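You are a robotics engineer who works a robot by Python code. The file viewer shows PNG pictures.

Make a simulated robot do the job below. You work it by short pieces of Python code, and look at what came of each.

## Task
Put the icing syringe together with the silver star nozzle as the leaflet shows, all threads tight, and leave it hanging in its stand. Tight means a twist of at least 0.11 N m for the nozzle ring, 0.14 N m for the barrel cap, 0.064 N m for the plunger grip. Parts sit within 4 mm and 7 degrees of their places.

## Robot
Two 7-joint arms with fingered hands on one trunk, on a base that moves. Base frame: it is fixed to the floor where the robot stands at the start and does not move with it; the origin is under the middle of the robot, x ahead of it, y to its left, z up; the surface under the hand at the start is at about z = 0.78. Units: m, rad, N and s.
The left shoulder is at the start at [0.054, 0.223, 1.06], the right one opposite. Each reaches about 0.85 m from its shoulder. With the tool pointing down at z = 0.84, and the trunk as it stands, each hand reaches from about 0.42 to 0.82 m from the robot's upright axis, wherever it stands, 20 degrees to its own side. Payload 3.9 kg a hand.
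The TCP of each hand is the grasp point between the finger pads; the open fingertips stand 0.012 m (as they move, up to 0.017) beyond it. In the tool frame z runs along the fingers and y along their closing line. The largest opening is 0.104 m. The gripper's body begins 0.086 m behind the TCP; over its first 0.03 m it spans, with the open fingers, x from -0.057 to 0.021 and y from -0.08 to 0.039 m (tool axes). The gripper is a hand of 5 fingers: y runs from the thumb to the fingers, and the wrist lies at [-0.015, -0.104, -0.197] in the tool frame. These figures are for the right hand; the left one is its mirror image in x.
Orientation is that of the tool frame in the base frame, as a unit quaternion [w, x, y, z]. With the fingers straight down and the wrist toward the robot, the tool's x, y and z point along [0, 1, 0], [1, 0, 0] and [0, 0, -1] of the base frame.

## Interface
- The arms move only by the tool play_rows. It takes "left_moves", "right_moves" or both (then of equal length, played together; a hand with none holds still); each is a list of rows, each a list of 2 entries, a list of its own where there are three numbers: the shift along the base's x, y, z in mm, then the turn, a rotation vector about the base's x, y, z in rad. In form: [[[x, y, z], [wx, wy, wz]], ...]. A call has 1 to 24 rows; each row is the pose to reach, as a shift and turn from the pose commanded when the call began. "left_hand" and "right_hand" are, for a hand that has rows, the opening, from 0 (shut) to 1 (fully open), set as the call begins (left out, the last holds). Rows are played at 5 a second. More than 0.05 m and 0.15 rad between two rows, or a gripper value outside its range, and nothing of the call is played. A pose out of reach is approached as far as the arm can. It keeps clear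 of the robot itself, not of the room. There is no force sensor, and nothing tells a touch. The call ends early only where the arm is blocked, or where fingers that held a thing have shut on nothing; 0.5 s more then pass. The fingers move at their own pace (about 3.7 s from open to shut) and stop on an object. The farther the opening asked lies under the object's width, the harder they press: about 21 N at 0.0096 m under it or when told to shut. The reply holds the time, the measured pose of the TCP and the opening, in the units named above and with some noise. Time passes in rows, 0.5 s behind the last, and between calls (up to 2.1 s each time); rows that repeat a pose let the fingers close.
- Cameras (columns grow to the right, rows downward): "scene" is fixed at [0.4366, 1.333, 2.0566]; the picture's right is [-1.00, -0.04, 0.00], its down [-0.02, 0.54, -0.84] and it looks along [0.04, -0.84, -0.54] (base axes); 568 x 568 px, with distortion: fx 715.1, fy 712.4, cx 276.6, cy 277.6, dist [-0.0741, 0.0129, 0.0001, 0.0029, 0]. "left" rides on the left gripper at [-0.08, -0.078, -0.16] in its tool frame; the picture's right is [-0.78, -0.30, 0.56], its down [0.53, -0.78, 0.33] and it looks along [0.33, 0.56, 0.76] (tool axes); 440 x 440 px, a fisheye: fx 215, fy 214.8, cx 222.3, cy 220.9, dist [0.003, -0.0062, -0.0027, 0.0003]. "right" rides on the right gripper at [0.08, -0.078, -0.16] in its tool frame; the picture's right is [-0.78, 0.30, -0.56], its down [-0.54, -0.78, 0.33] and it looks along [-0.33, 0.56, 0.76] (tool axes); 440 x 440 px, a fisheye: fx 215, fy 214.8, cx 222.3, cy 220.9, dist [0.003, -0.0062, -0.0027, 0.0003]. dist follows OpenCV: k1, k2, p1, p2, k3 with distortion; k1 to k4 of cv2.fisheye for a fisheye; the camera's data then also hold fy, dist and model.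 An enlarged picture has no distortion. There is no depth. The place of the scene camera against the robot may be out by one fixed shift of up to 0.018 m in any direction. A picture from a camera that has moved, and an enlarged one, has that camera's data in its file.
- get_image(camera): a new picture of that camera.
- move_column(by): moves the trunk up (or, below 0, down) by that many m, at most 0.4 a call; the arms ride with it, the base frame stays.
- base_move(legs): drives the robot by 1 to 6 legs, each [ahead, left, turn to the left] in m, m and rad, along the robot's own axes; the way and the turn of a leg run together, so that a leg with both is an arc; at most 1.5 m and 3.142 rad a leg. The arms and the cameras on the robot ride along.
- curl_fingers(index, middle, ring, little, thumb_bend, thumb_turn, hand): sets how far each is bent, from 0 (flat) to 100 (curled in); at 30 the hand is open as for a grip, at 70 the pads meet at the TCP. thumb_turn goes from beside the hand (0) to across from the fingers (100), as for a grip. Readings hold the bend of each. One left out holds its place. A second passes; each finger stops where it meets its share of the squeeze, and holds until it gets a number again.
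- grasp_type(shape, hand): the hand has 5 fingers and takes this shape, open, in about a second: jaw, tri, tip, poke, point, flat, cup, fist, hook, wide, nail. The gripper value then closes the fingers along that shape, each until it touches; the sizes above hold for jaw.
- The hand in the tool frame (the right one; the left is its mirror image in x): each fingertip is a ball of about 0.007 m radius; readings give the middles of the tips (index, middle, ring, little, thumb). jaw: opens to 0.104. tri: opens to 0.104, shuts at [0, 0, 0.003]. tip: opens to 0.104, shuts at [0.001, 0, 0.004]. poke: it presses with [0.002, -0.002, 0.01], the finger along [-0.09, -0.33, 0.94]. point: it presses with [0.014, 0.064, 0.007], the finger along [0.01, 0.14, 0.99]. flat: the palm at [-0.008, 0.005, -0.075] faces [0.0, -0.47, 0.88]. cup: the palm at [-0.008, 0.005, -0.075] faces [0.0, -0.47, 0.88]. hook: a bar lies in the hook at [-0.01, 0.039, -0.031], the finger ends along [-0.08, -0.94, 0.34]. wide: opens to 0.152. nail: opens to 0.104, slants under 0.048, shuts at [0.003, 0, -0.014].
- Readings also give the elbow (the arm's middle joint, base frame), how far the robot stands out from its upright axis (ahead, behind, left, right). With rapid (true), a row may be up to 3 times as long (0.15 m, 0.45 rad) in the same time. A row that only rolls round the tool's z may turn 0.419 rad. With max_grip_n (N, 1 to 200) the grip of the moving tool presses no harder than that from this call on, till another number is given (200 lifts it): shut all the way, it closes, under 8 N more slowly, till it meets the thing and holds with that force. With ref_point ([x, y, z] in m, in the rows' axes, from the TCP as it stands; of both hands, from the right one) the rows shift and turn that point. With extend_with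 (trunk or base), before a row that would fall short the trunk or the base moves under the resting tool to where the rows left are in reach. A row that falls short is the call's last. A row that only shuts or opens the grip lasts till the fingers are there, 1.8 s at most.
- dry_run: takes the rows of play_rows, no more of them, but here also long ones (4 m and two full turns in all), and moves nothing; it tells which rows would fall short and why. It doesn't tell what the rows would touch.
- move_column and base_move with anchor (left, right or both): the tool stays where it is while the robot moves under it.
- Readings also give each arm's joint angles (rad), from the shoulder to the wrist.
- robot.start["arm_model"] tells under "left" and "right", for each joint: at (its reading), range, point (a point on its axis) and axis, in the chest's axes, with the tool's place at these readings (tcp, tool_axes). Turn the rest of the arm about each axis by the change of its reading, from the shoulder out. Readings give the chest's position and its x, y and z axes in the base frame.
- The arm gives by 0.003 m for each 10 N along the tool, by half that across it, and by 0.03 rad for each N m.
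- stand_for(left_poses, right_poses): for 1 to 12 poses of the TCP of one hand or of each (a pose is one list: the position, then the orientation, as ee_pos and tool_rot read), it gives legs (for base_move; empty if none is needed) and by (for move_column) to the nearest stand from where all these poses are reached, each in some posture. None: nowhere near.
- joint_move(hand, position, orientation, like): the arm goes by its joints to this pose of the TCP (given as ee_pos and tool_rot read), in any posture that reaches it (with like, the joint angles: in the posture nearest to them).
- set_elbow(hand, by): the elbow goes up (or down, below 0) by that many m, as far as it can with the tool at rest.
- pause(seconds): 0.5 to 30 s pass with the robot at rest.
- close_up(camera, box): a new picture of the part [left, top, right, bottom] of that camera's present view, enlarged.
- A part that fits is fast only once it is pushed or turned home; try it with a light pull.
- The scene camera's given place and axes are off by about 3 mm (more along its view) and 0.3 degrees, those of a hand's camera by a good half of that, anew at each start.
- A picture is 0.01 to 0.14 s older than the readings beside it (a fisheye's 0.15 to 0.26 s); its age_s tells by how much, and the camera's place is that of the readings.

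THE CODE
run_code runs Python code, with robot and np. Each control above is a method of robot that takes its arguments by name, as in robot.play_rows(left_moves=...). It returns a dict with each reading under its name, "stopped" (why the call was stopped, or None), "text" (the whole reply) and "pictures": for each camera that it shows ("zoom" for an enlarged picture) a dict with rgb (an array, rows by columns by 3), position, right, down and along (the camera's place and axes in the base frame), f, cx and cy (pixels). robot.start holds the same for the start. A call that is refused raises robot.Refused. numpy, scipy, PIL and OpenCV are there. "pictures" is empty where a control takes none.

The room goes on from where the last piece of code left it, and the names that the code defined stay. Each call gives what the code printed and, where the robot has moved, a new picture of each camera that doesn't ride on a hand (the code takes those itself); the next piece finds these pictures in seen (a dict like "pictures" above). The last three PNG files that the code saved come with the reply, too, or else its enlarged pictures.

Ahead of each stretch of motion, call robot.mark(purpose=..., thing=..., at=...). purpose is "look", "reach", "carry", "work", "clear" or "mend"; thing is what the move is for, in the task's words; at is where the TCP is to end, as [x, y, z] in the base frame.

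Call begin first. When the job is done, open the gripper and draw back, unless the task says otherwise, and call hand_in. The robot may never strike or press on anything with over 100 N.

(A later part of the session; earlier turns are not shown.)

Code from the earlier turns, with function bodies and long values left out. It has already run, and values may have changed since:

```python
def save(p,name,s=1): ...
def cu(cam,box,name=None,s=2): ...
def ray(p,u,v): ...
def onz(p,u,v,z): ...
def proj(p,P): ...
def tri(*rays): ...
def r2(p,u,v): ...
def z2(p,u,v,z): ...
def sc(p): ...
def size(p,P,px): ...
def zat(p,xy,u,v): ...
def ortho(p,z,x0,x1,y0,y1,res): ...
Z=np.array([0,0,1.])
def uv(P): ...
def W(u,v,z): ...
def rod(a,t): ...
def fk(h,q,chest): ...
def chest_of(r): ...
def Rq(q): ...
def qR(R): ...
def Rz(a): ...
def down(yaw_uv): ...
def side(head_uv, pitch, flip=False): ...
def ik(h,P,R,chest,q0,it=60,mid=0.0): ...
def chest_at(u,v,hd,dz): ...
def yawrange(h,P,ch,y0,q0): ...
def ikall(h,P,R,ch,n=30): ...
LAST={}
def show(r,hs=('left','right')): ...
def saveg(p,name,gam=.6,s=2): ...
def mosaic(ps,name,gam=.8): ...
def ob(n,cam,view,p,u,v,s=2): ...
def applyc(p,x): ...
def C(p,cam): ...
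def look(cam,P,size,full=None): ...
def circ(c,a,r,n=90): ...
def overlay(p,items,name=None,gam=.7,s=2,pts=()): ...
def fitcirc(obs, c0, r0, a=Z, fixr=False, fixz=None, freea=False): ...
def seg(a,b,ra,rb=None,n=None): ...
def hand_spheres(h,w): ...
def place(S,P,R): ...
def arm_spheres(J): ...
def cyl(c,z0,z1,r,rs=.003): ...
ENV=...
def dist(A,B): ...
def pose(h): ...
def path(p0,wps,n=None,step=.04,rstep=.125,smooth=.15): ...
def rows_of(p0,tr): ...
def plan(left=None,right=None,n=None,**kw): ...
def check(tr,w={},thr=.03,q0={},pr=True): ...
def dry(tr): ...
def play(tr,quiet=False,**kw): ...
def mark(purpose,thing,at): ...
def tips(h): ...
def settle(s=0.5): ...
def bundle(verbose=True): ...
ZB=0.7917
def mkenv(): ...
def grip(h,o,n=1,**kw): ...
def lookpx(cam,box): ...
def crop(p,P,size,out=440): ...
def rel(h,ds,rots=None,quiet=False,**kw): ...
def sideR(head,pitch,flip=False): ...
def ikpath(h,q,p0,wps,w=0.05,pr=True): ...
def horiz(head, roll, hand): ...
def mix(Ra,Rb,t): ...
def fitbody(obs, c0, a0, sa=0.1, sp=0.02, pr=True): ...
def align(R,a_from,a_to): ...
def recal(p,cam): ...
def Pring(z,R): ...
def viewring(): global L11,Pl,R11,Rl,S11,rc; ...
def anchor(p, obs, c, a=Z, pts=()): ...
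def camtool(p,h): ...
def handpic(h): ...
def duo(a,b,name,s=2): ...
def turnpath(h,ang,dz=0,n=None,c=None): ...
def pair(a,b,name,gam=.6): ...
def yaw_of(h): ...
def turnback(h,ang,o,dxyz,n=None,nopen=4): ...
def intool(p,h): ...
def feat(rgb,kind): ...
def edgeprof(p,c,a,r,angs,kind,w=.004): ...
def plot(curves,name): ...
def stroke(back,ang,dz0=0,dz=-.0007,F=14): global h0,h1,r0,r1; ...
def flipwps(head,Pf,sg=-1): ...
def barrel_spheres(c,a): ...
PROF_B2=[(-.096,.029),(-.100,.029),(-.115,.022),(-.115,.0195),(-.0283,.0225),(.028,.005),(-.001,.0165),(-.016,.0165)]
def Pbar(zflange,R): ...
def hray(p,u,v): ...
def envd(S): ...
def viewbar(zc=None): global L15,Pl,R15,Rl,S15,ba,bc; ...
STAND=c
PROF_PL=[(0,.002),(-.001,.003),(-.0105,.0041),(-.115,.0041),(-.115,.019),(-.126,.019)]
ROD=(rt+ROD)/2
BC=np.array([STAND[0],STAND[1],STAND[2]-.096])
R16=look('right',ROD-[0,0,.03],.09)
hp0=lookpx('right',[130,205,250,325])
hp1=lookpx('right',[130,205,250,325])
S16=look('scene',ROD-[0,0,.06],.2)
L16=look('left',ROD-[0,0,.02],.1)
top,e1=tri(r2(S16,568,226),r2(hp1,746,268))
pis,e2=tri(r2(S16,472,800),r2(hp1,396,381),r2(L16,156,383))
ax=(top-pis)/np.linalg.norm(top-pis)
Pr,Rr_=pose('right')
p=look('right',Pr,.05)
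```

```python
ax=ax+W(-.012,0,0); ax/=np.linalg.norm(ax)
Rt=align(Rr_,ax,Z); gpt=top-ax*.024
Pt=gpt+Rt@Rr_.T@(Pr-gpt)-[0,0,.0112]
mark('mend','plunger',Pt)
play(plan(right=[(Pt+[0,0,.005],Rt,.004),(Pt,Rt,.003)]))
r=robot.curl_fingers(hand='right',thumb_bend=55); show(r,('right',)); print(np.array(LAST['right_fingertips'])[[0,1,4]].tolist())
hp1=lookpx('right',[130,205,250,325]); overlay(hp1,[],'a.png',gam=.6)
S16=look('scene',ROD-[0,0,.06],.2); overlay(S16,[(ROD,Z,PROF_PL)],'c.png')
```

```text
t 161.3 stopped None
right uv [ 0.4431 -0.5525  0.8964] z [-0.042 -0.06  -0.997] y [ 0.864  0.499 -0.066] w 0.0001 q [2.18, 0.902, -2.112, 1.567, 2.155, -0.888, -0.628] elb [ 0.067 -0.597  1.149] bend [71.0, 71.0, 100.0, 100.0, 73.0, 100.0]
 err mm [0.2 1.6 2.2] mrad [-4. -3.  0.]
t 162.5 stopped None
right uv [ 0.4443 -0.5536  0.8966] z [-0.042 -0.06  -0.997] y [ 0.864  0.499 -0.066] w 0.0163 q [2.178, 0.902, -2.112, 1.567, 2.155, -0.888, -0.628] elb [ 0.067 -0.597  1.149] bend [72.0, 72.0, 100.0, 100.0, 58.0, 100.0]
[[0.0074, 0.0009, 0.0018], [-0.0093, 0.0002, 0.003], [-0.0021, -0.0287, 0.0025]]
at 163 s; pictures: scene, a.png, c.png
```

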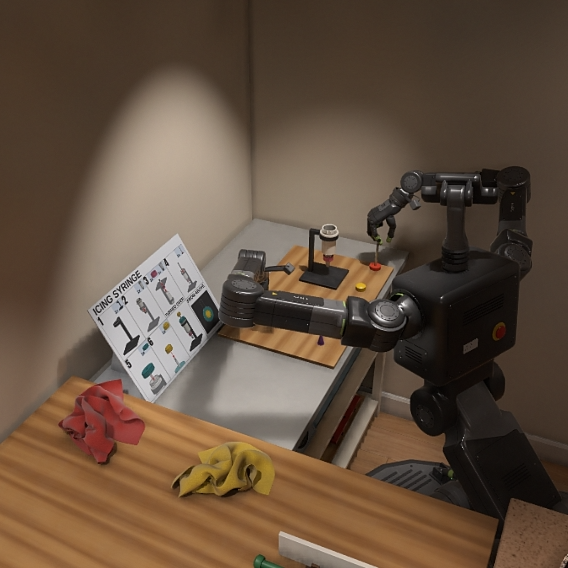

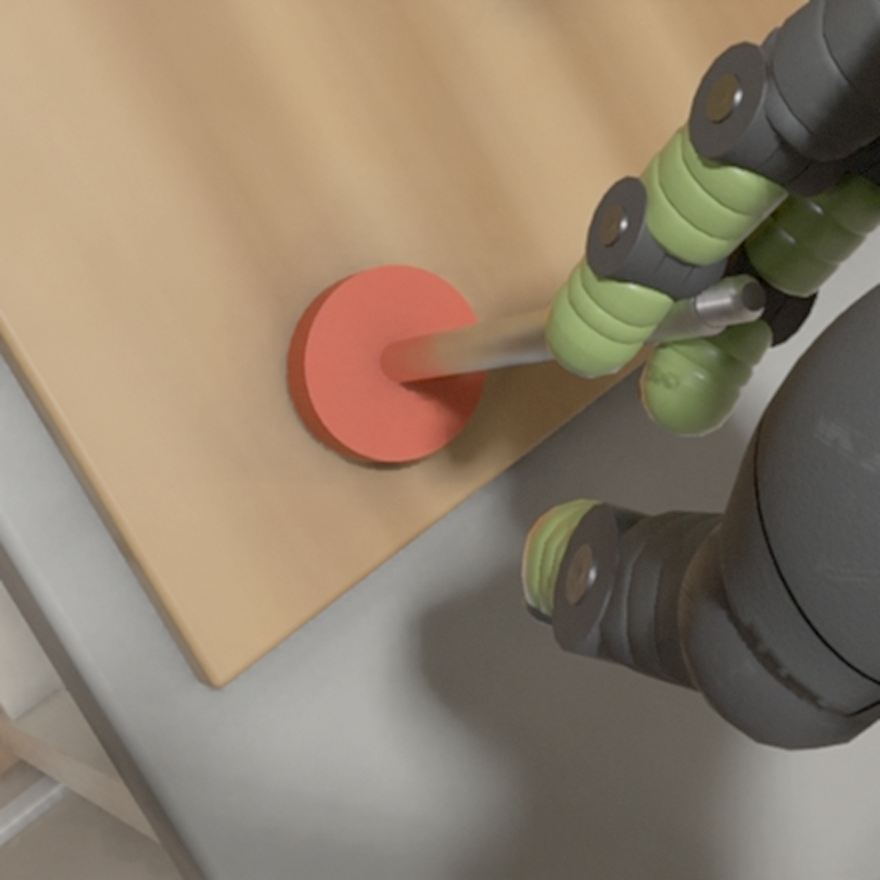

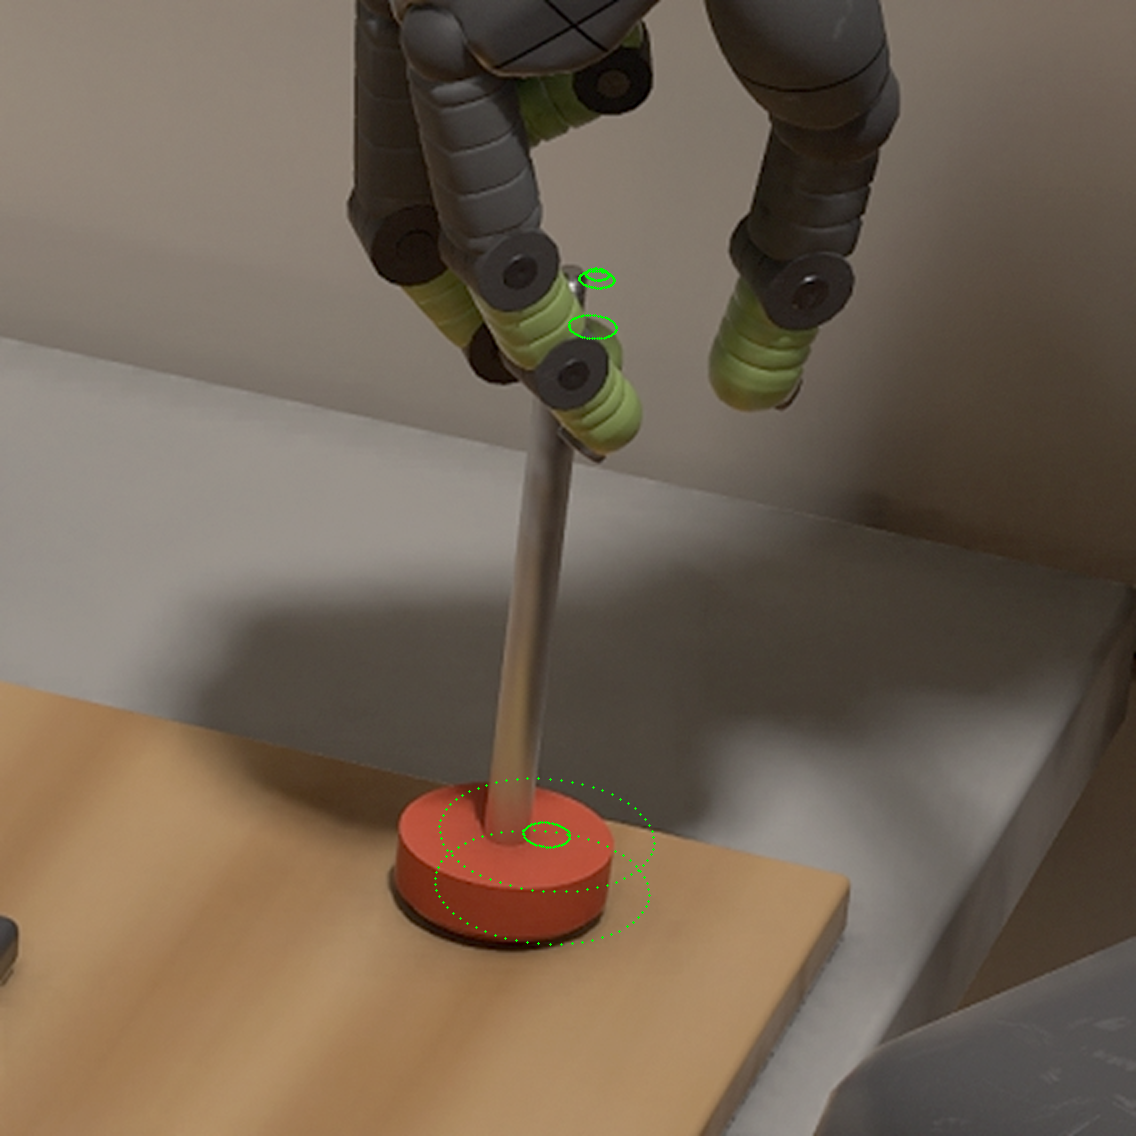

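```python
r=robot.curl_fingers(hand='right',index=64,middle=76); show(r,('right',)); print(np.array(LAST['right_fingertips'])[[0,1,4]].tolist()); settle()
hp1=lookpx('right',[130,205,250,325]); overlay(hp1,[],'a.png',gam=.6)
S16=look('scene',ROD-[0,0,.06],.2); overlay(S16,[(ROD,Z,PROF_PL)],'c.png')
```

```text
t 164.0 stopped None
right uv [ 0.4443 -0.5537  0.8962] z [-0.044 -0.059 -0.997] y [ 0.864  0.499 -0.067] w 0.0242 q [2.178, 0.902, -2.112, 1.567, 2.155, -0.888, -0.628] elb [ 0.067 -0.597  1.149] bend [67.0, 72.0, 100.0, 100.0, 58.0, 100.0]
[[0.0106, 0.0088, 0.0041], [-0.0105, 0.0011, -0.0003], [-0.0021, -0.0287, 0.0025]]
at 165 s; pictures: scene, a.png, c.png
```

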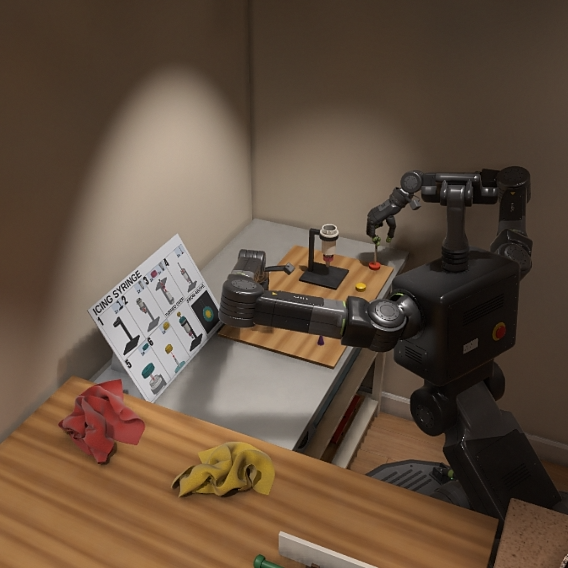

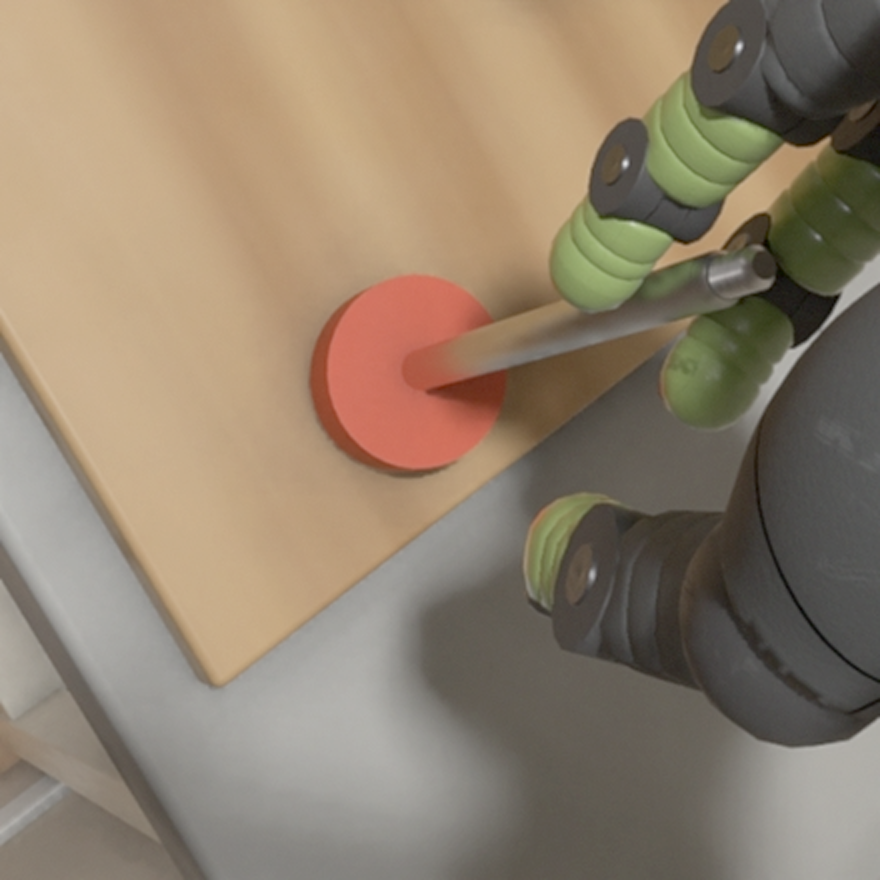

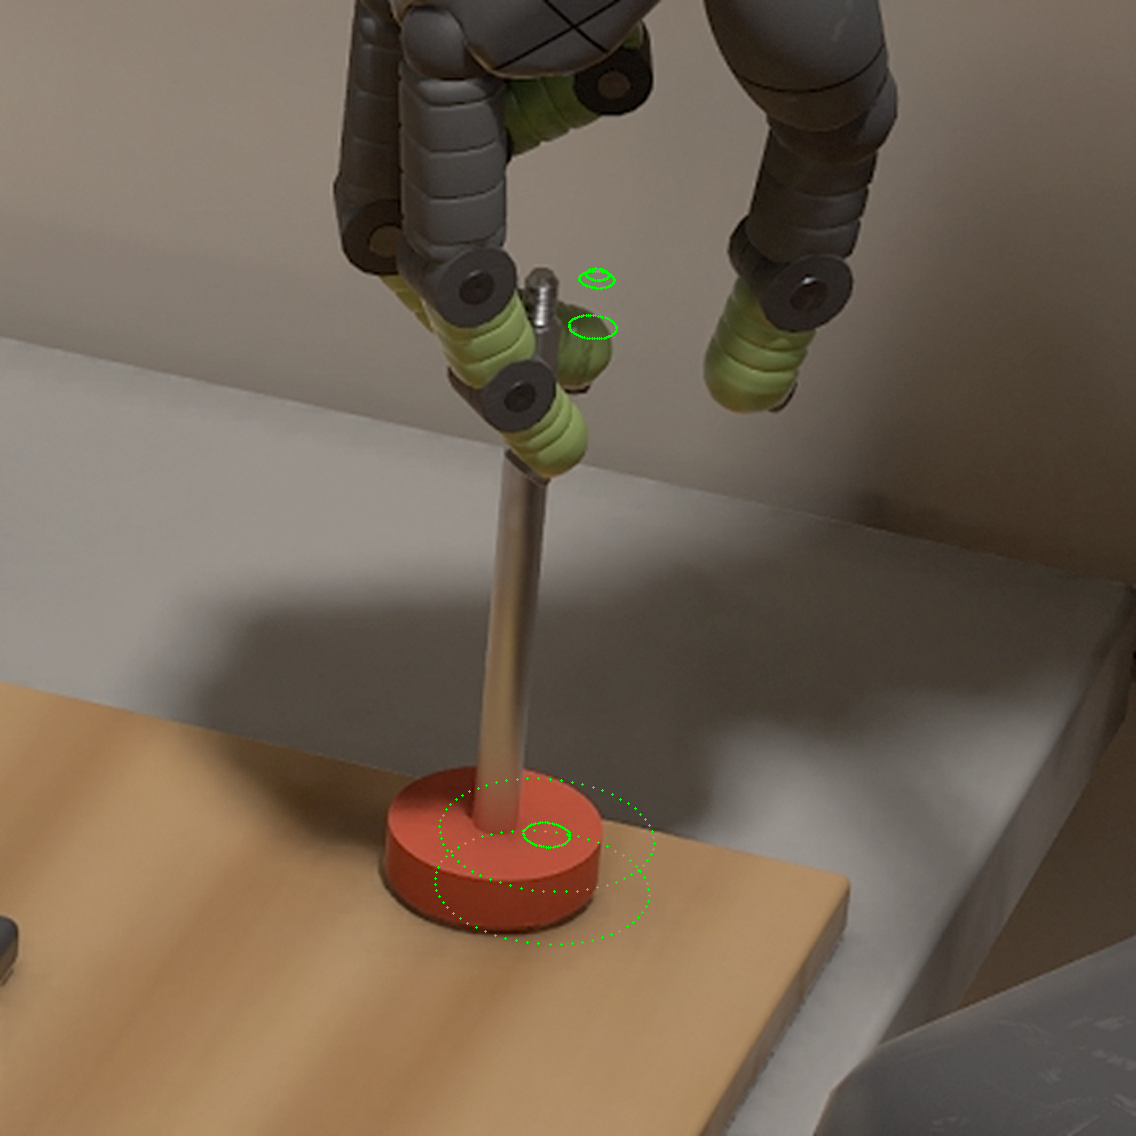

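```python
top,e1=tri(r2(S16,542,273),r2(hp1,763,264)); pis,e2=tri(r2(S16,496,825),r2(hp1,417,371)); print(uv(top),e1,uv(pis),e2)
print(uv(z2(hp1,763,264,.9185)),uv(z2(hp1,417,371,.8028)))
ROD=z2(hp1,763,264,.9185); Pr,Rr_=pose('right'); ENV['rod']=cyl(ROD,ZB,.918,.004)
Rp_=down(20)
mark('mend','plunger',ROD+[0,0,.022])
play(plan(right=[(Pr+[0,0,.034],Rr_,.008),(ROD+[0,0,.022],Rp_,.01)]))
r=robot.grasp_type(shape='tip',hand='right'); show(r,('right',)); print(r['right_fingertips'])
S16=look('scene',ROD-[0,0,.03],.25); overlay(S16,[(ROD,Z,PROF_PL)],'c.png')
R16=look('right',ROD-[0,0,.03],.13); overlay(R16,[(ROD,Z,PROF_PL)],'a.png',pts=tips('right'))
```

```text
[ 0.4532 -0.5489  0.9186] [np.float64(0.0004730060936899819), np.float64(0.0004730060936902256)] [ 0.4531 -0.5504  0.8043] [np.float64(0.0003709511225692762), np.float64(0.00037095112256962064)]
[ 0.4538 -0.5491  0.9185] [ 0.4542 -0.5507  0.8028]
t 166.4 stopped None
right uv [ 0.4527 -0.547   0.9391] z [-0.     0.009 -1.   ] y [0.938 0.346 0.003] w 0.0281 q [2.271, 0.915, -2.121, 1.599, 2.142, -0.855, -0.408] elb [ 0.053 -0.595  1.162] bend [64.0, 72.0, 100.0, 100.0, 58.0, 100.0]
 err mm [-1.2  2.1 -1.4] mrad [9. 0. 4.]
t 167.3 stopped None
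right uv [ 0.4522 -0.5471  0.9389] z [ 0.001  0.008 -1.   ] y [0.938 0.347 0.004] w 0.0972 q [2.269, 0.916, -2.121, 1.599, 2.142, -0.855, -0.41] elb [ 0.053 -0.595  1.162] bend [31.0, 92.0, 96.0, 97.0, 34.0, 98.0]
[[0.0008, 0.0575, 0.0027], [-0.0093, -0.0046, -0.0462], [-0.0247, -0.0068, -0.0569], [-0.0356, -0.0076, -0.0634], [0.0007, -0.0581, 0.0017]]
at 169 s; pictures: scene, c.png, a.png
```

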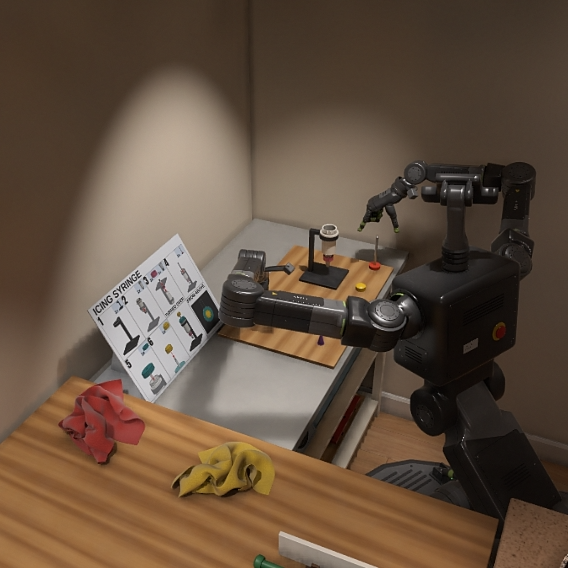

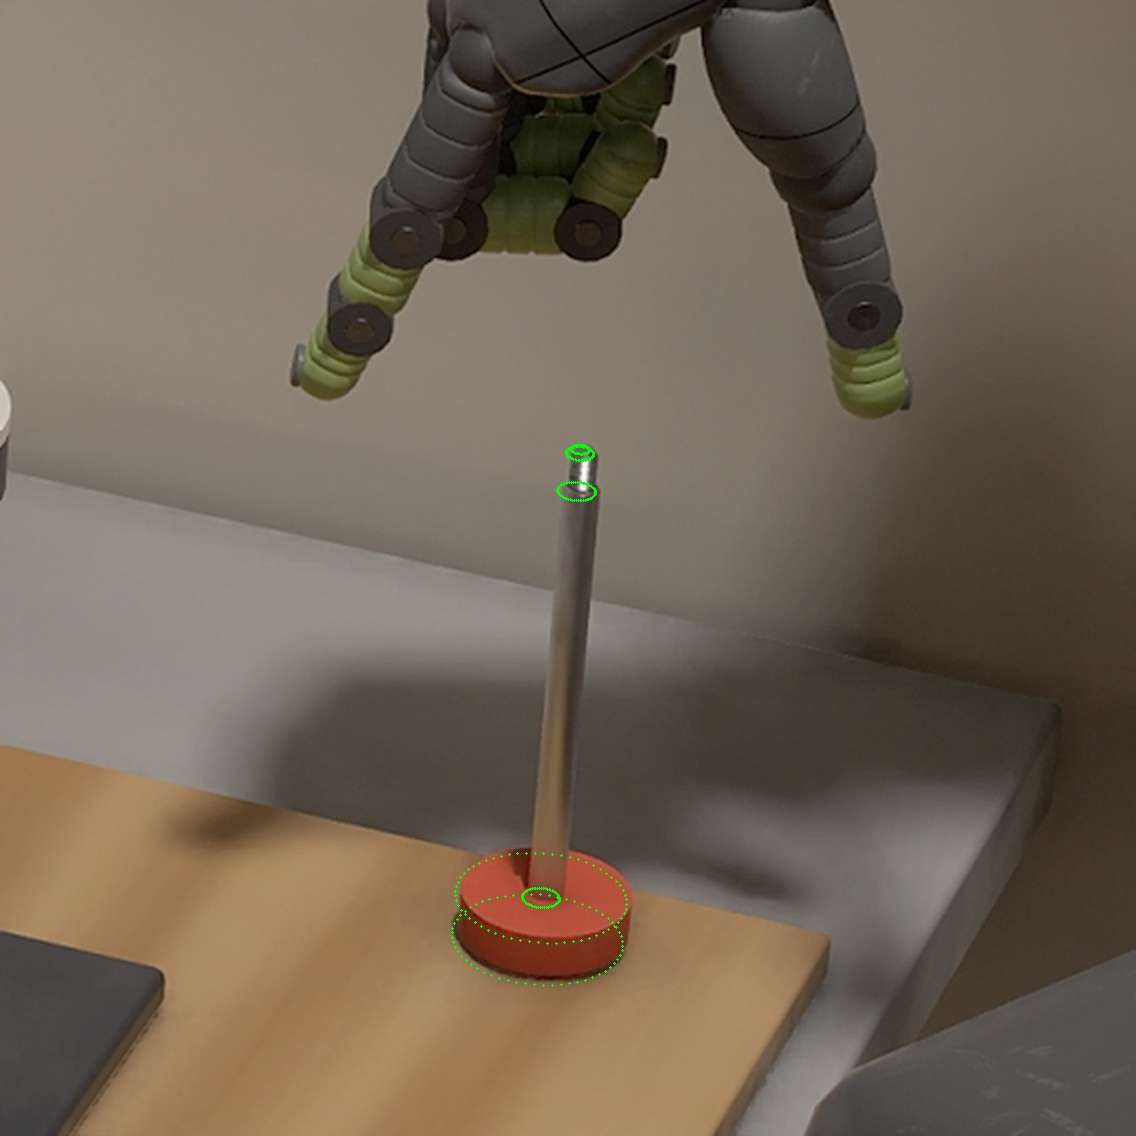

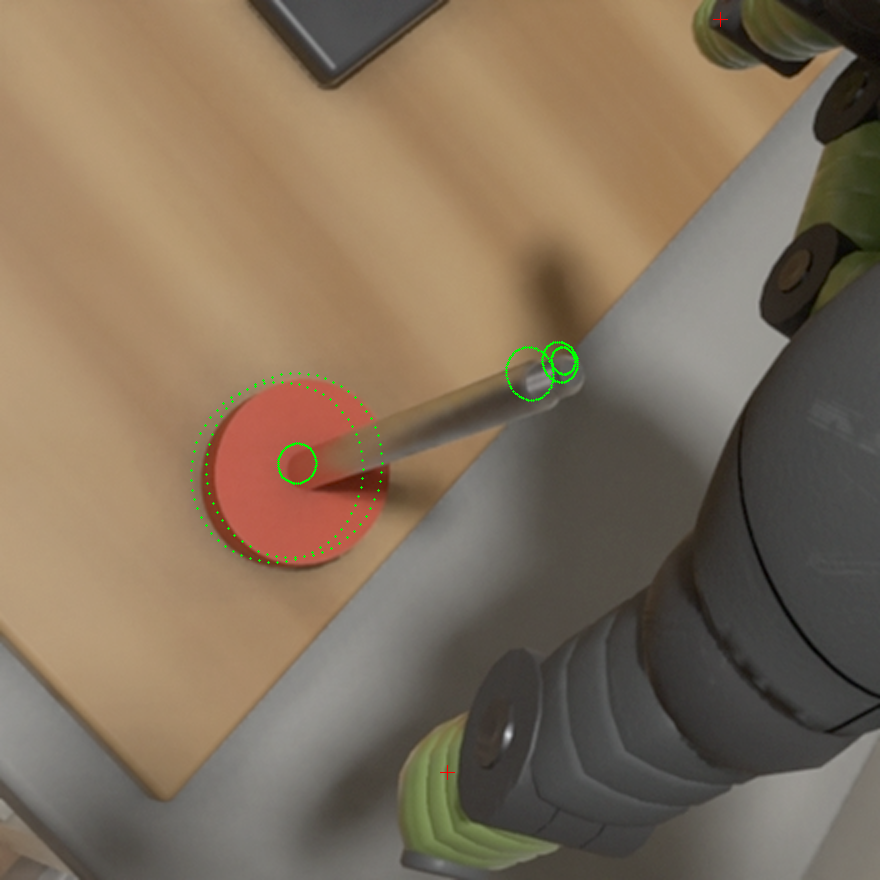

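```python
def toolpt(p,h,u,v,zt):
    o,d=r2(intool(p,h),u,v); return o+d*(zt-o[2])/d[2]
Pr,Rr_=pose('right'); t1=toolpt(R16,'right',570,378,Pr[2]-.9185); print(t1,uv(Pr+Rr_@t1))
ROD=Pr+Rr_@t1
gp=ROD-[0,0,.015]-Rp_[:,0]*.001
mark('reach','plunger',gp)
play(plan(right=[(gp+[0,0,.02],Rp_,.004),(gp,Rp_,.003)]),right_hand=.2); settle(); print(np.array(LAST['right_fingertips'])[[0,4]].tolist())
R16=look('right',ROD-[0,0,.02],.08); overlay(R16,[(ROD,Z,PROF_PL)],'a.png',pts=tips('right'))
S16=look('scene',ROD-[0,0,.02],.15); overlay(S16,[(ROD,Z,PROF_PL)],'c.png')
```

```text
[-0.0025 -0.0017  0.0204] [ 0.4515 -0.5499  0.9185]
t 172.6 stopped None
right uv [ 0.452  -0.5504  0.9027] z [-0.004 -0.005 -1.   ] y [ 0.941  0.338 -0.006] w 0.0175 q [2.204, 0.923, -2.133, 1.614, 2.089, -0.789, -0.403] elb [ 0.057 -0.597  1.149] bend [61.0, 93.0, 95.0, 96.0, 63.0, 100.0]
 err mm [ 0.1  0.4 -0.8] mrad [-5.  4. -5.]
[[0.0002, 0.0172, 0.0039], [-0.0004, -0.0184, 0.0032]]
at 173 s; pictures: scene, a.png, c.png
```

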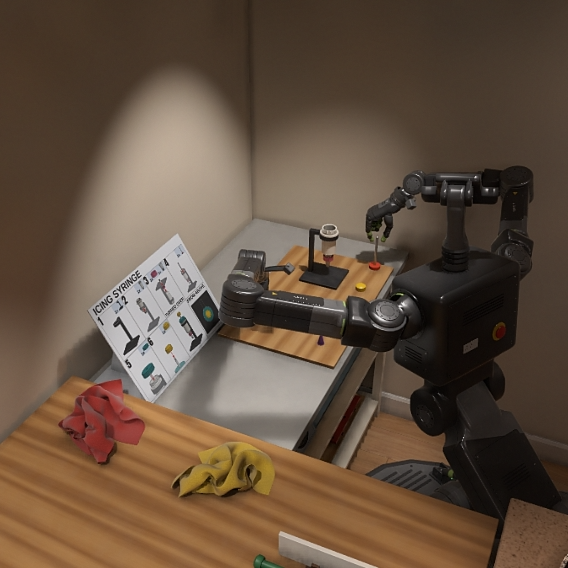

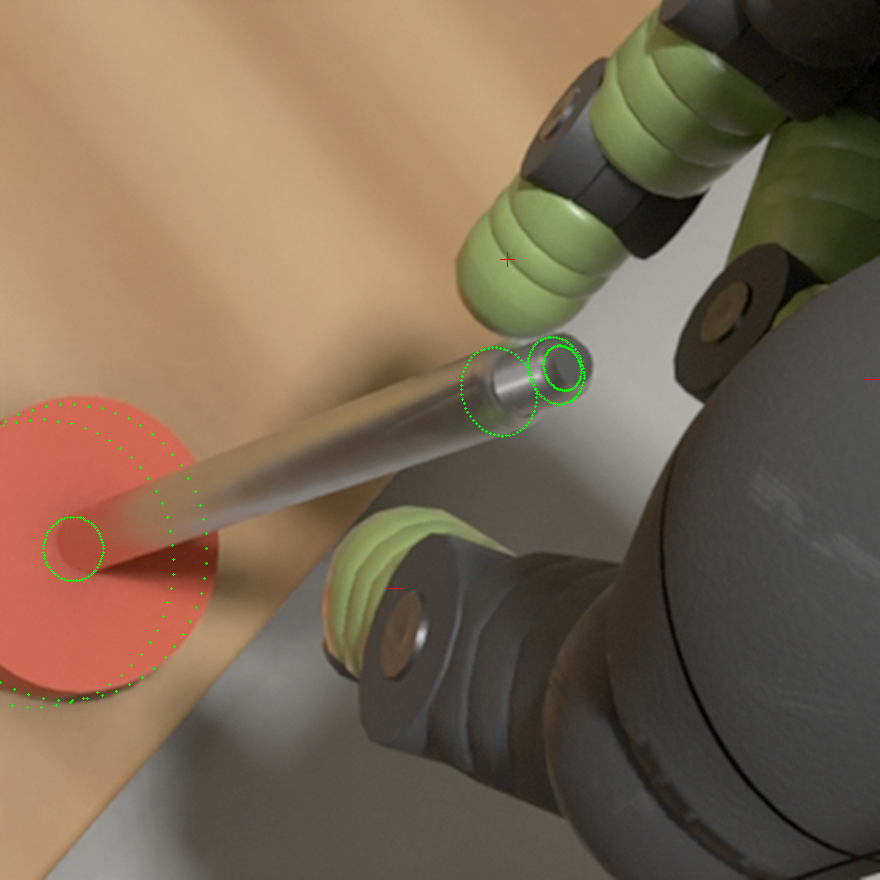

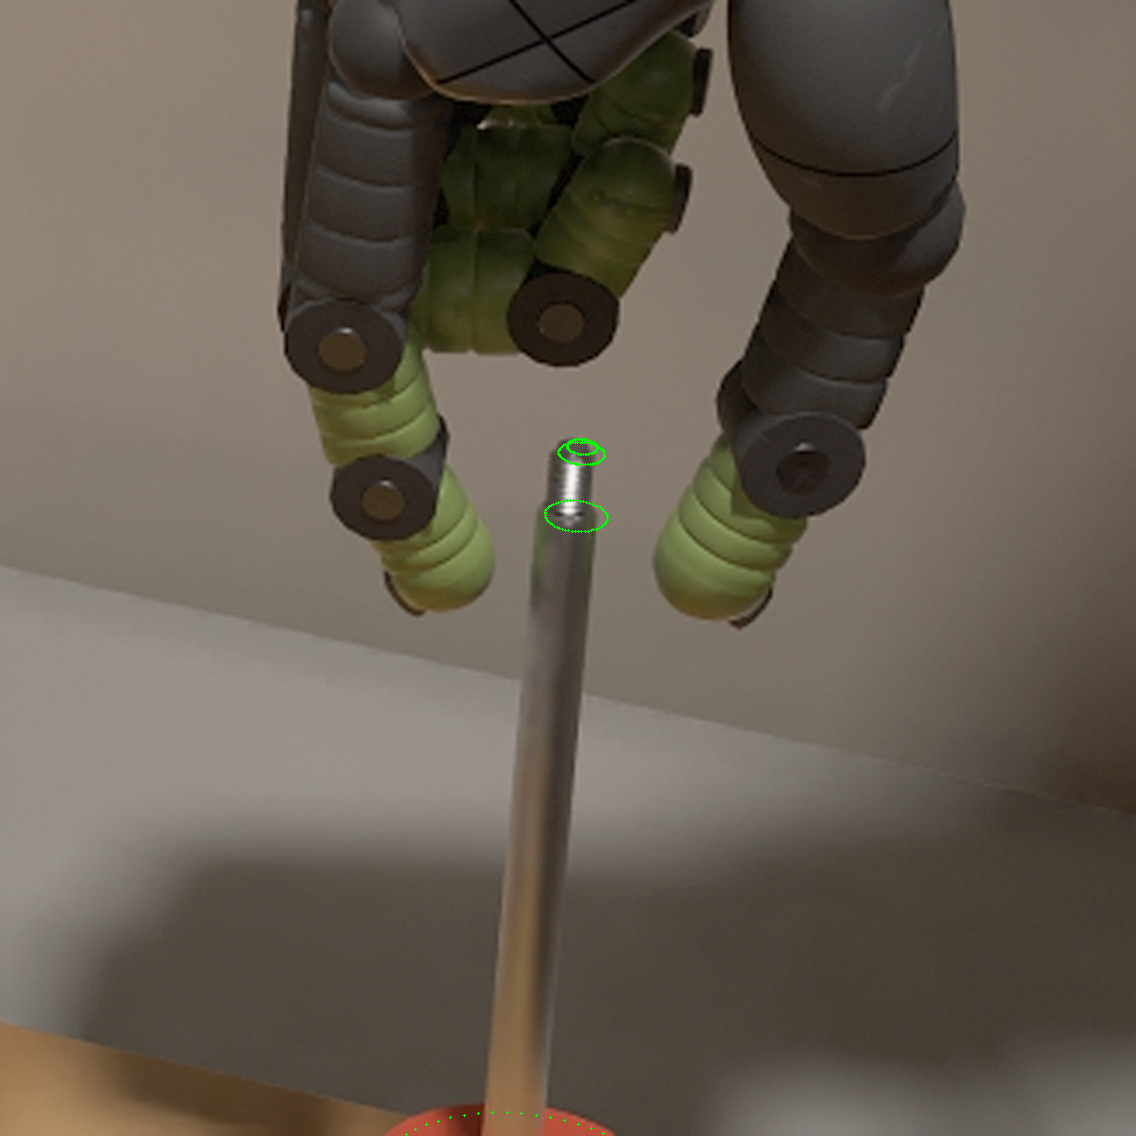

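```python
rel('right',[(-.2,1.1,0)]*7,right_hand=0,max_grip_n=7); settle(); print(np.array(LAST['right_fingertips'])[[0,4]].tolist(),LAST['right_grip_width'])
hp0=lookpx('right',[130,205,250,325]); f=np.array(LAST['right_fingertips']); gap=np.linalg.norm(f[0]-f[4]); print(gap)
if gap>.017:
    mark('carry','plunger',STAND+[0,0,.135])
    rel('right',[(0,0,2),(0,0,5),(0,0,8)]); settle(); print(np.array(LAST['right_fingertips'])[[0,4]].tolist(),LAST['right_grip_width'])
hp1=lookpx('right',[130,205,250,325]); duo(hp0,hp1,'a.png')
S16=look('scene',ROD-[0,0,.06],.2); overlay(S16,[(ROD,Z,PROF_PL)],'c.png')
```

```text
t 175.1 stopped None
right uv [ 0.4511 -0.5502  0.902 ] z [-0.004 -0.005 -1.   ] y [ 0.941  0.338 -0.006] w 0.0 q [2.206, 0.927, -2.135, 1.623, 2.084, -0.787, -0.398] elb [ 0.057 -0.593  1.148] bend [67.0, 99.0, 100.0, 100.0, 69.0, 100.0]
[[0.0016, 0.0068, 0.0043], [0.0003, -0.0115, 0.0029]] 0.0
0.018399456513712574
t 176.6 stopped None
right uv [ 0.4519 -0.5505  0.9128] z [-0.004 -0.005 -1.   ] y [ 0.941  0.338 -0.006] w 0.0 q [2.231, 0.916, -2.149, 1.611, 2.108, -0.796, -0.407] elb [ 0.057 -0.594  1.156] bend [67.0, 100.0, 100.0, 100.0, 69.0, 100.0]
[[0.0016, 0.0068, 0.0043], [0.0003, -0.0115, 0.0029]] 0.0
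at 177 s; pictures: scene, a.png, c.png
```

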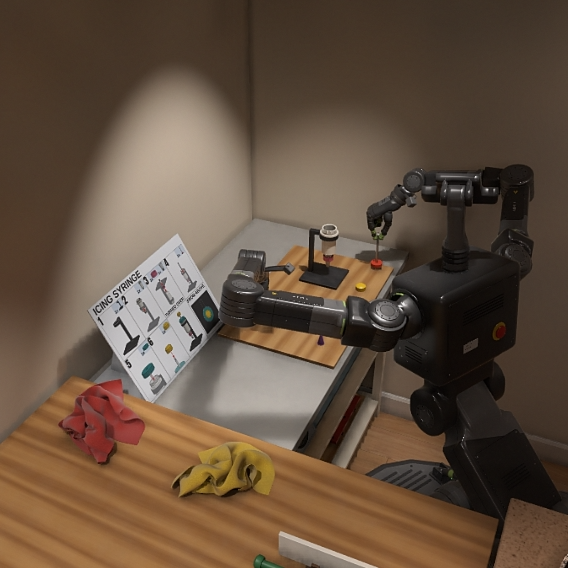

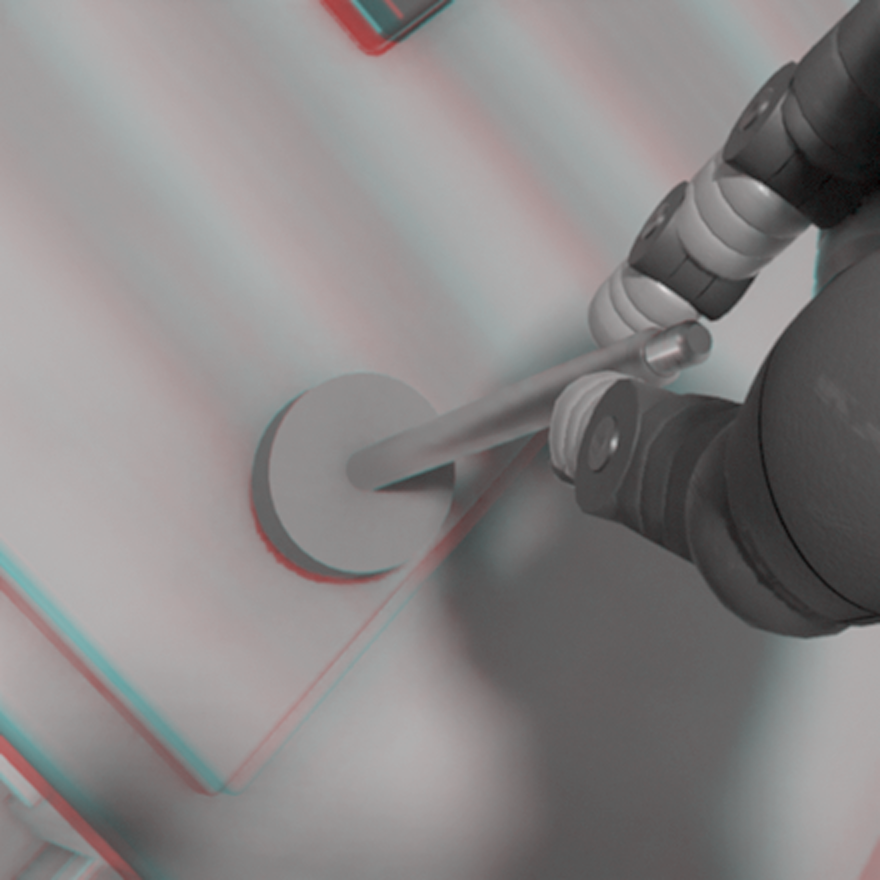

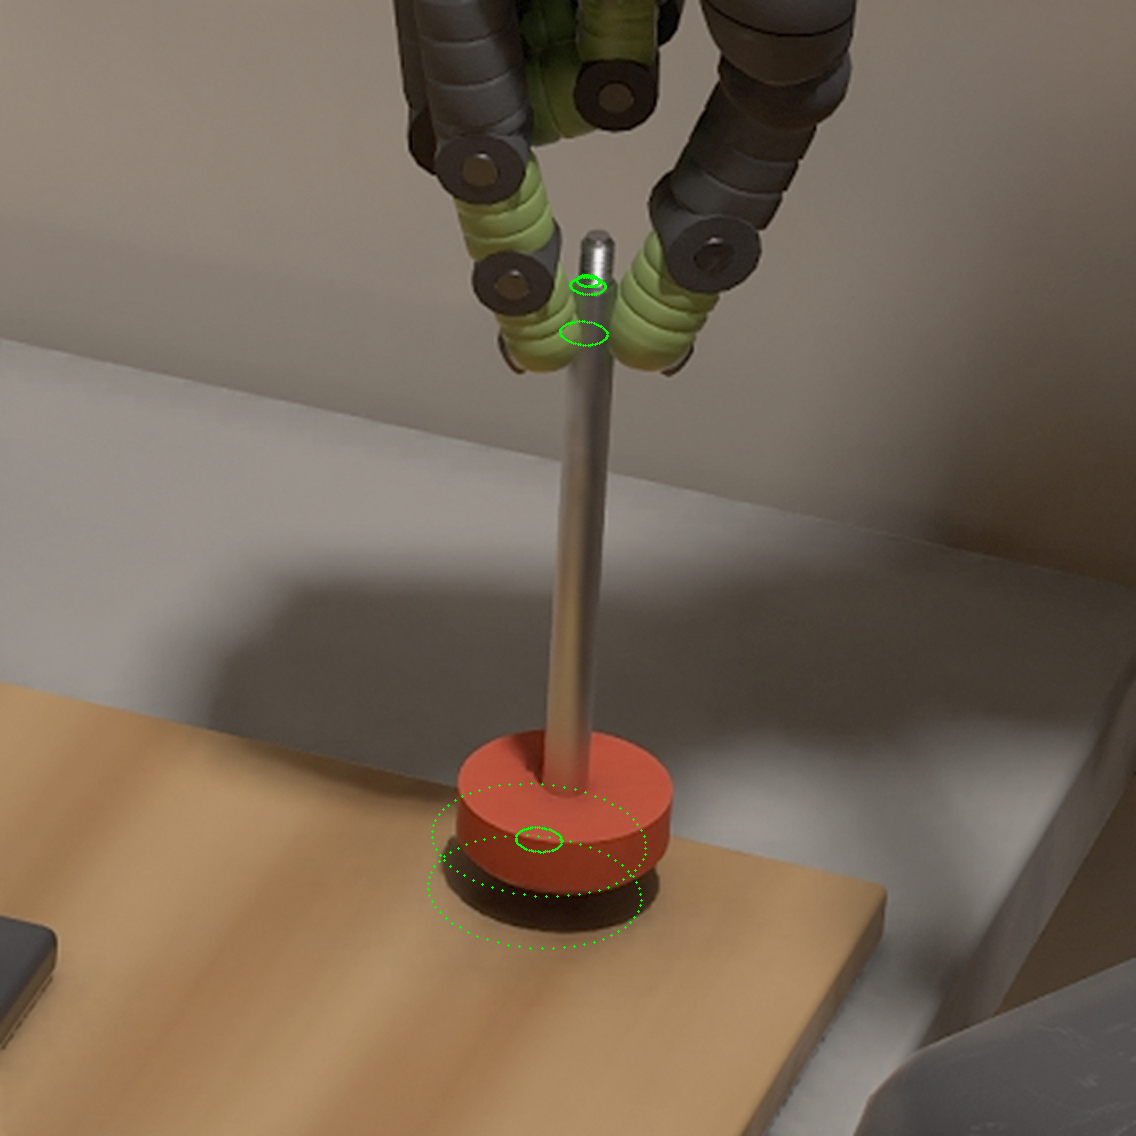

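```python
t1=toolpt(hp1,'right',700,338,-.016); t2=toolpt(hp1,'right',363,472,.0995); print(t1,t2)
pl_in_R=(t2+(t2-t1)/np.linalg.norm(t2-t1)*.0105,(t1-t2)/np.linalg.norm(t2-t1))   # piston bottom centre, axis up
PROF_P2=[(0,.019),(.0105,.019),(.116,.0041),(.126,.002)]
Sb=look('scene',STAND,.16); overlay(Sb,[(BC,-Z,PROF_B2)],'c.png')
MOUTH=np.array([STAND[0],STAND[1],STAND[2]+.0195])
Pr,Rr_=pose('right'); Rt=down(10); Rt=align(Rt,Rt@pl_in_R[1],Z)
def Ppl(z,R): return np.array([MOUTH[0],MOUTH[1],z])-R@pl_in_R[0]
tr=plan(right=[(Pr+[0,0,.03],Rr_,.015),(Pr+W(.02,.02,.21),Rt,.03),(Ppl(MOUTH[2]+.03,Rt),Rt,.025),(Ppl(MOUTH[2]+.008,Rt),Rt,.01)]); check(tr); d=dry(tr)
print(min(dist(place(cyl([0,0],0,.011,.019),P+R@pl_in_R[0],np.eye(3)),np.vstack([ENV['barrel'],ENV['standring']])) for P,R in tr['right'][:-2]))
assert 'every row' in d['text']
mark('carry','plunger',Ppl(.893,Rt))
play(tr); settle()
def viewpl():
    global Pr,Rr_,pc,pa,L17,R17,S17
    Pr,Rr_=pose('right'); pc,pa=Pr+Rr_@pl_in_R[0],Rr_@pl_in_R[1]; it=[(pc,pa,PROF_P2),(BC,-Z,PROF_B2[:4])]
    R17=look('right',MOUTH+[0,0,.008],.09); overlay(R17,it,'a.png'); L17=look('left',MOUTH,.1); overlay(L17,it,'b.png'); S17=look('scene',MOUTH+[0,0,.05],.19); overlay(S17,it,'c.png')
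viewpl()
```

```text
[ 0.0003 -0.0016 -0.016 ] [-0.0003 -0.0042  0.0995]
rows 19 ikerr 0.0000 {('right', 'rod'): (-0.0011, 0)} {'right': [2.08, 0.45, -1.42, 1.23, 1.7, -1.3, 0.14]}
every row is in reach
right fingertips at the last pose, as now bent (base frame): [[0.382, -0.615, 1.091], [0.369, -0.622, 1.154], [0.363, -0.637, 1.161], [0.359, -0.649, 1.166], [0.364, -0.612, 1.093]]
0.02379417545321833
t 181.9 stopped None
right uv [ 0.5769 -0.4284  1.0964] z [ 0.019  0.01  -1.   ] y [0.984 0.175 0.021] w 0.0003 q [2.431, 0.398, -2.044, 1.234, 2.229, -0.986, 0.002] elb [ 0.169 -0.503  1.26 ] bend [67.0, 100.0, 100.0, 100.0, 68.0, 100.0]
 err mm [ 0.5  1.  -0.1] mrad [0. 1. 1.]
at 182 s; pictures: scene, a.png, b.png, c.png
```

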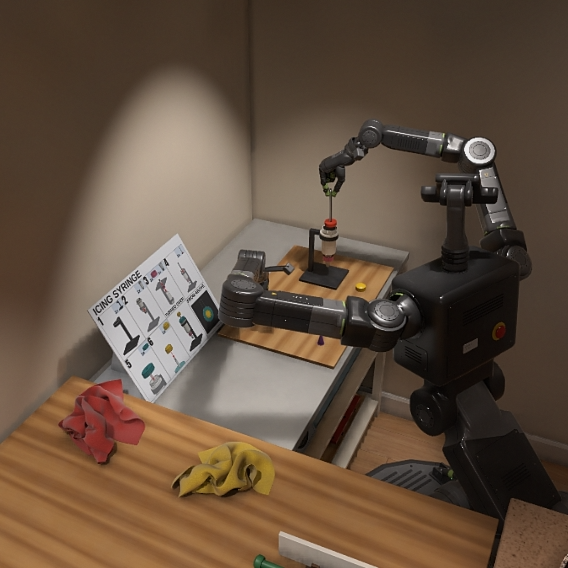

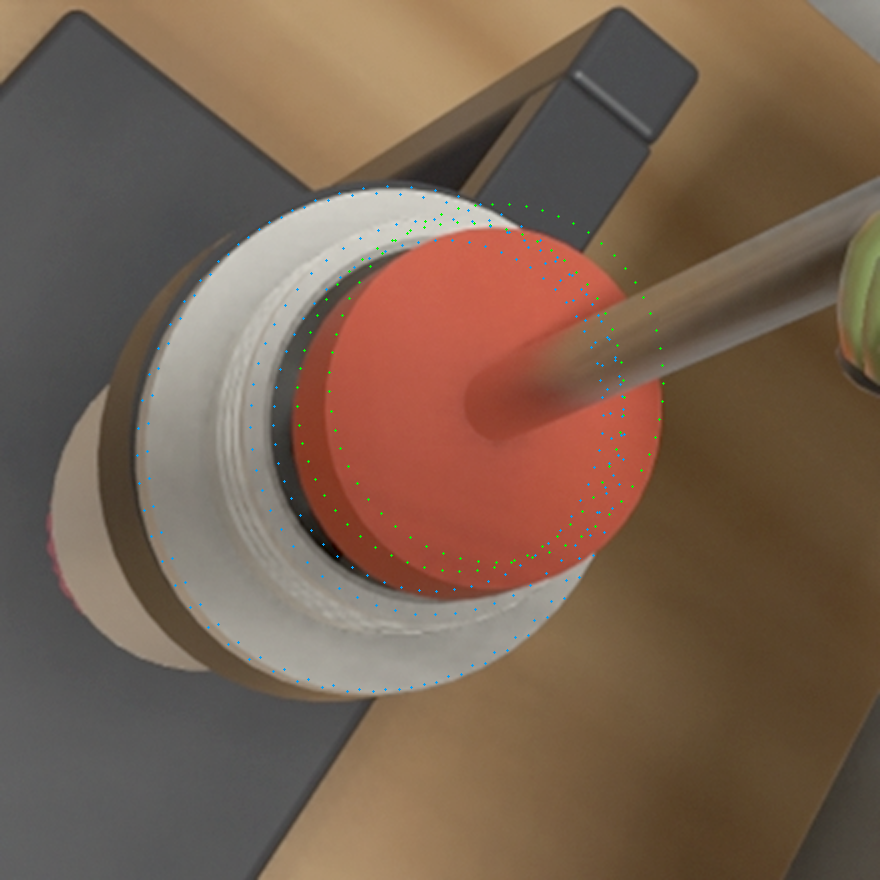

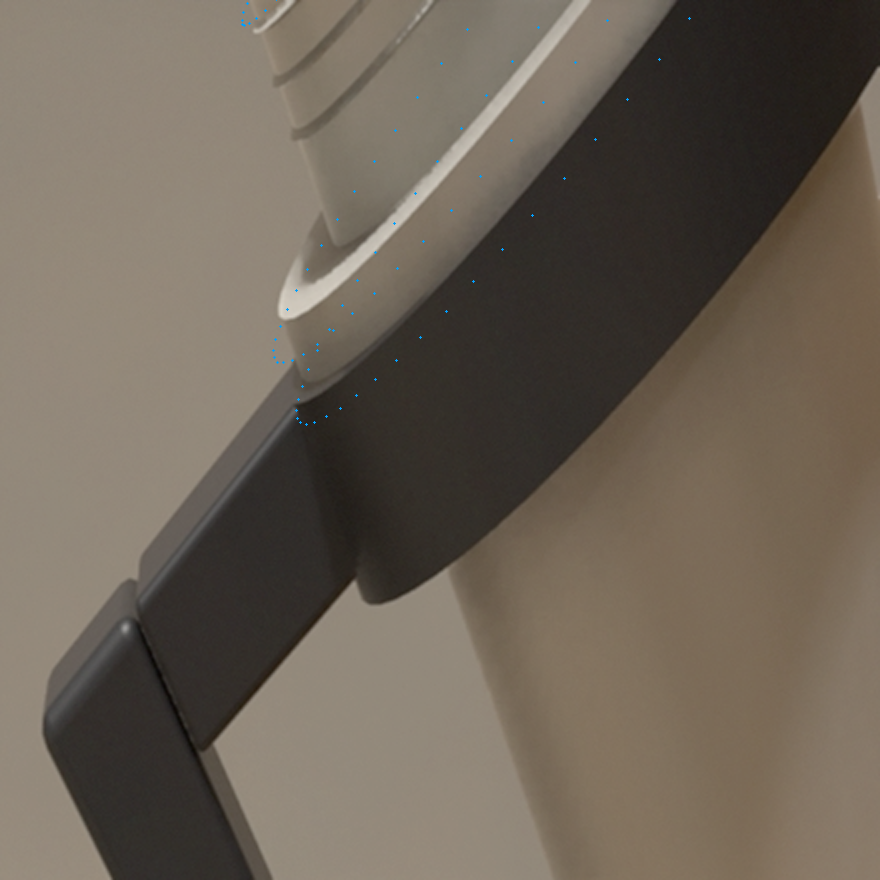

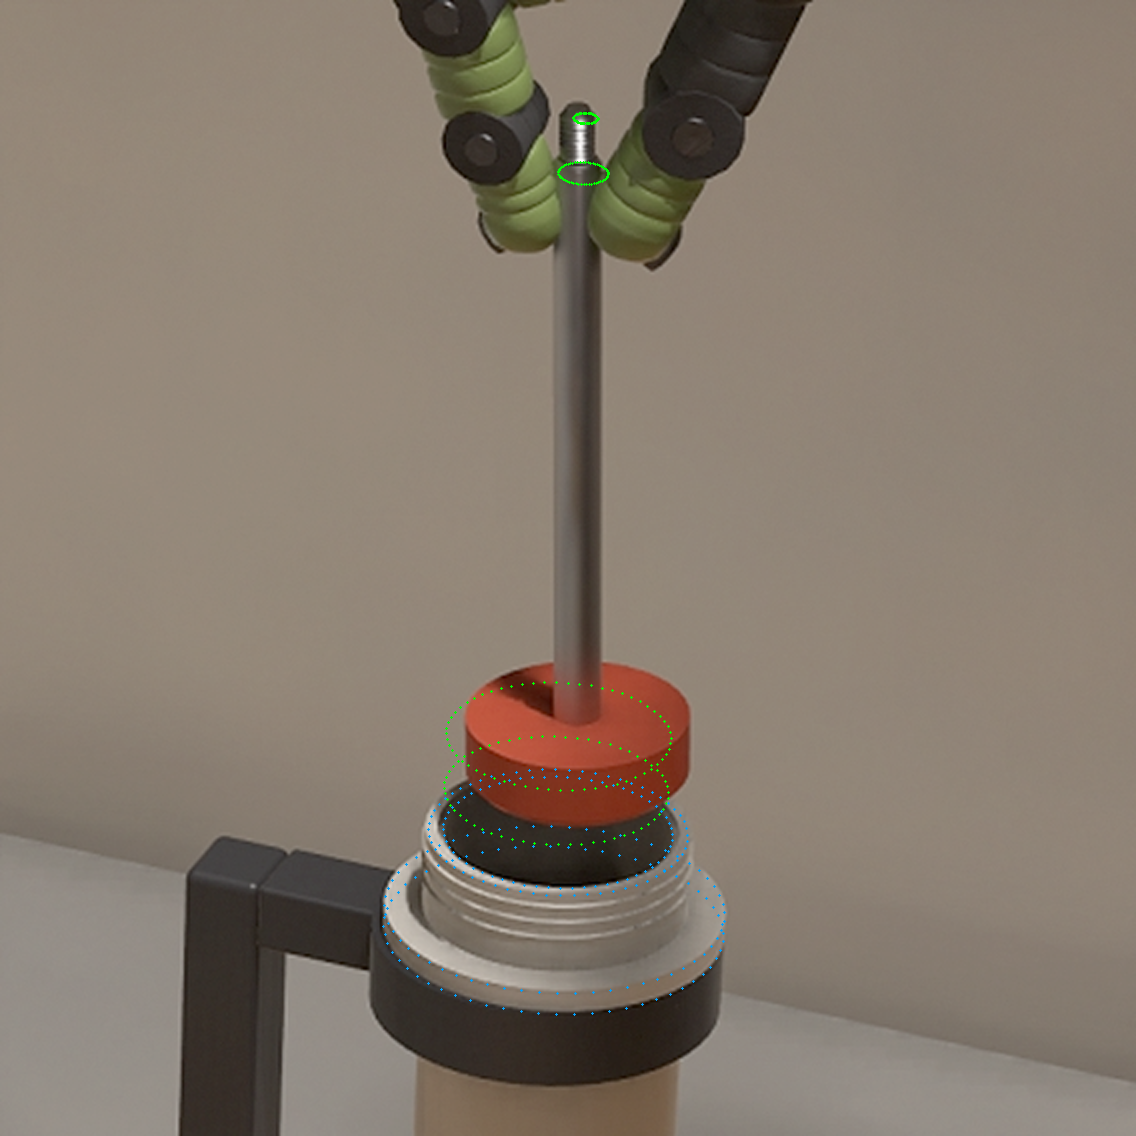

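```python
import inspect
print(PROF_P2, PROF_B2, BC, MOUTH, STAND, pc, pa, pl_in_R)
print(uv(BC), uv(pc))
```

```text
[(0, 0.019), (0.0105, 0.019), (0.116, 0.0041), (0.126, 0.002)] [(-0.096, 0.029), (-0.1, 0.029), (-0.115, 0.022), (-0.115, 0.0195), (-0.0283, 0.0225), (0.028, 0.005), (-0.001, 0.0165), (-0.016, 0.0165)] [ 0.3717 -0.6134  0.8629] [ 0.3717 -0.6134  0.9784] [ 0.3717 -0.6134  0.9589] [ 0.3724 -0.6125  0.9865] [ 0.0012 -0.0009  1.    ] (array([-0.0004, -0.0044,  0.11  ]), array([ 0.0057,  0.022 , -0.9997]))
[ 0.5744 -0.4295  0.8629] [ 0.5747 -0.4284  0.9865]
at 182 s; pictures: none, as the robot has not moved
```

```python
viewpl()
```

```text
at 182 s; pictures: a.png, b.png, c.png
```

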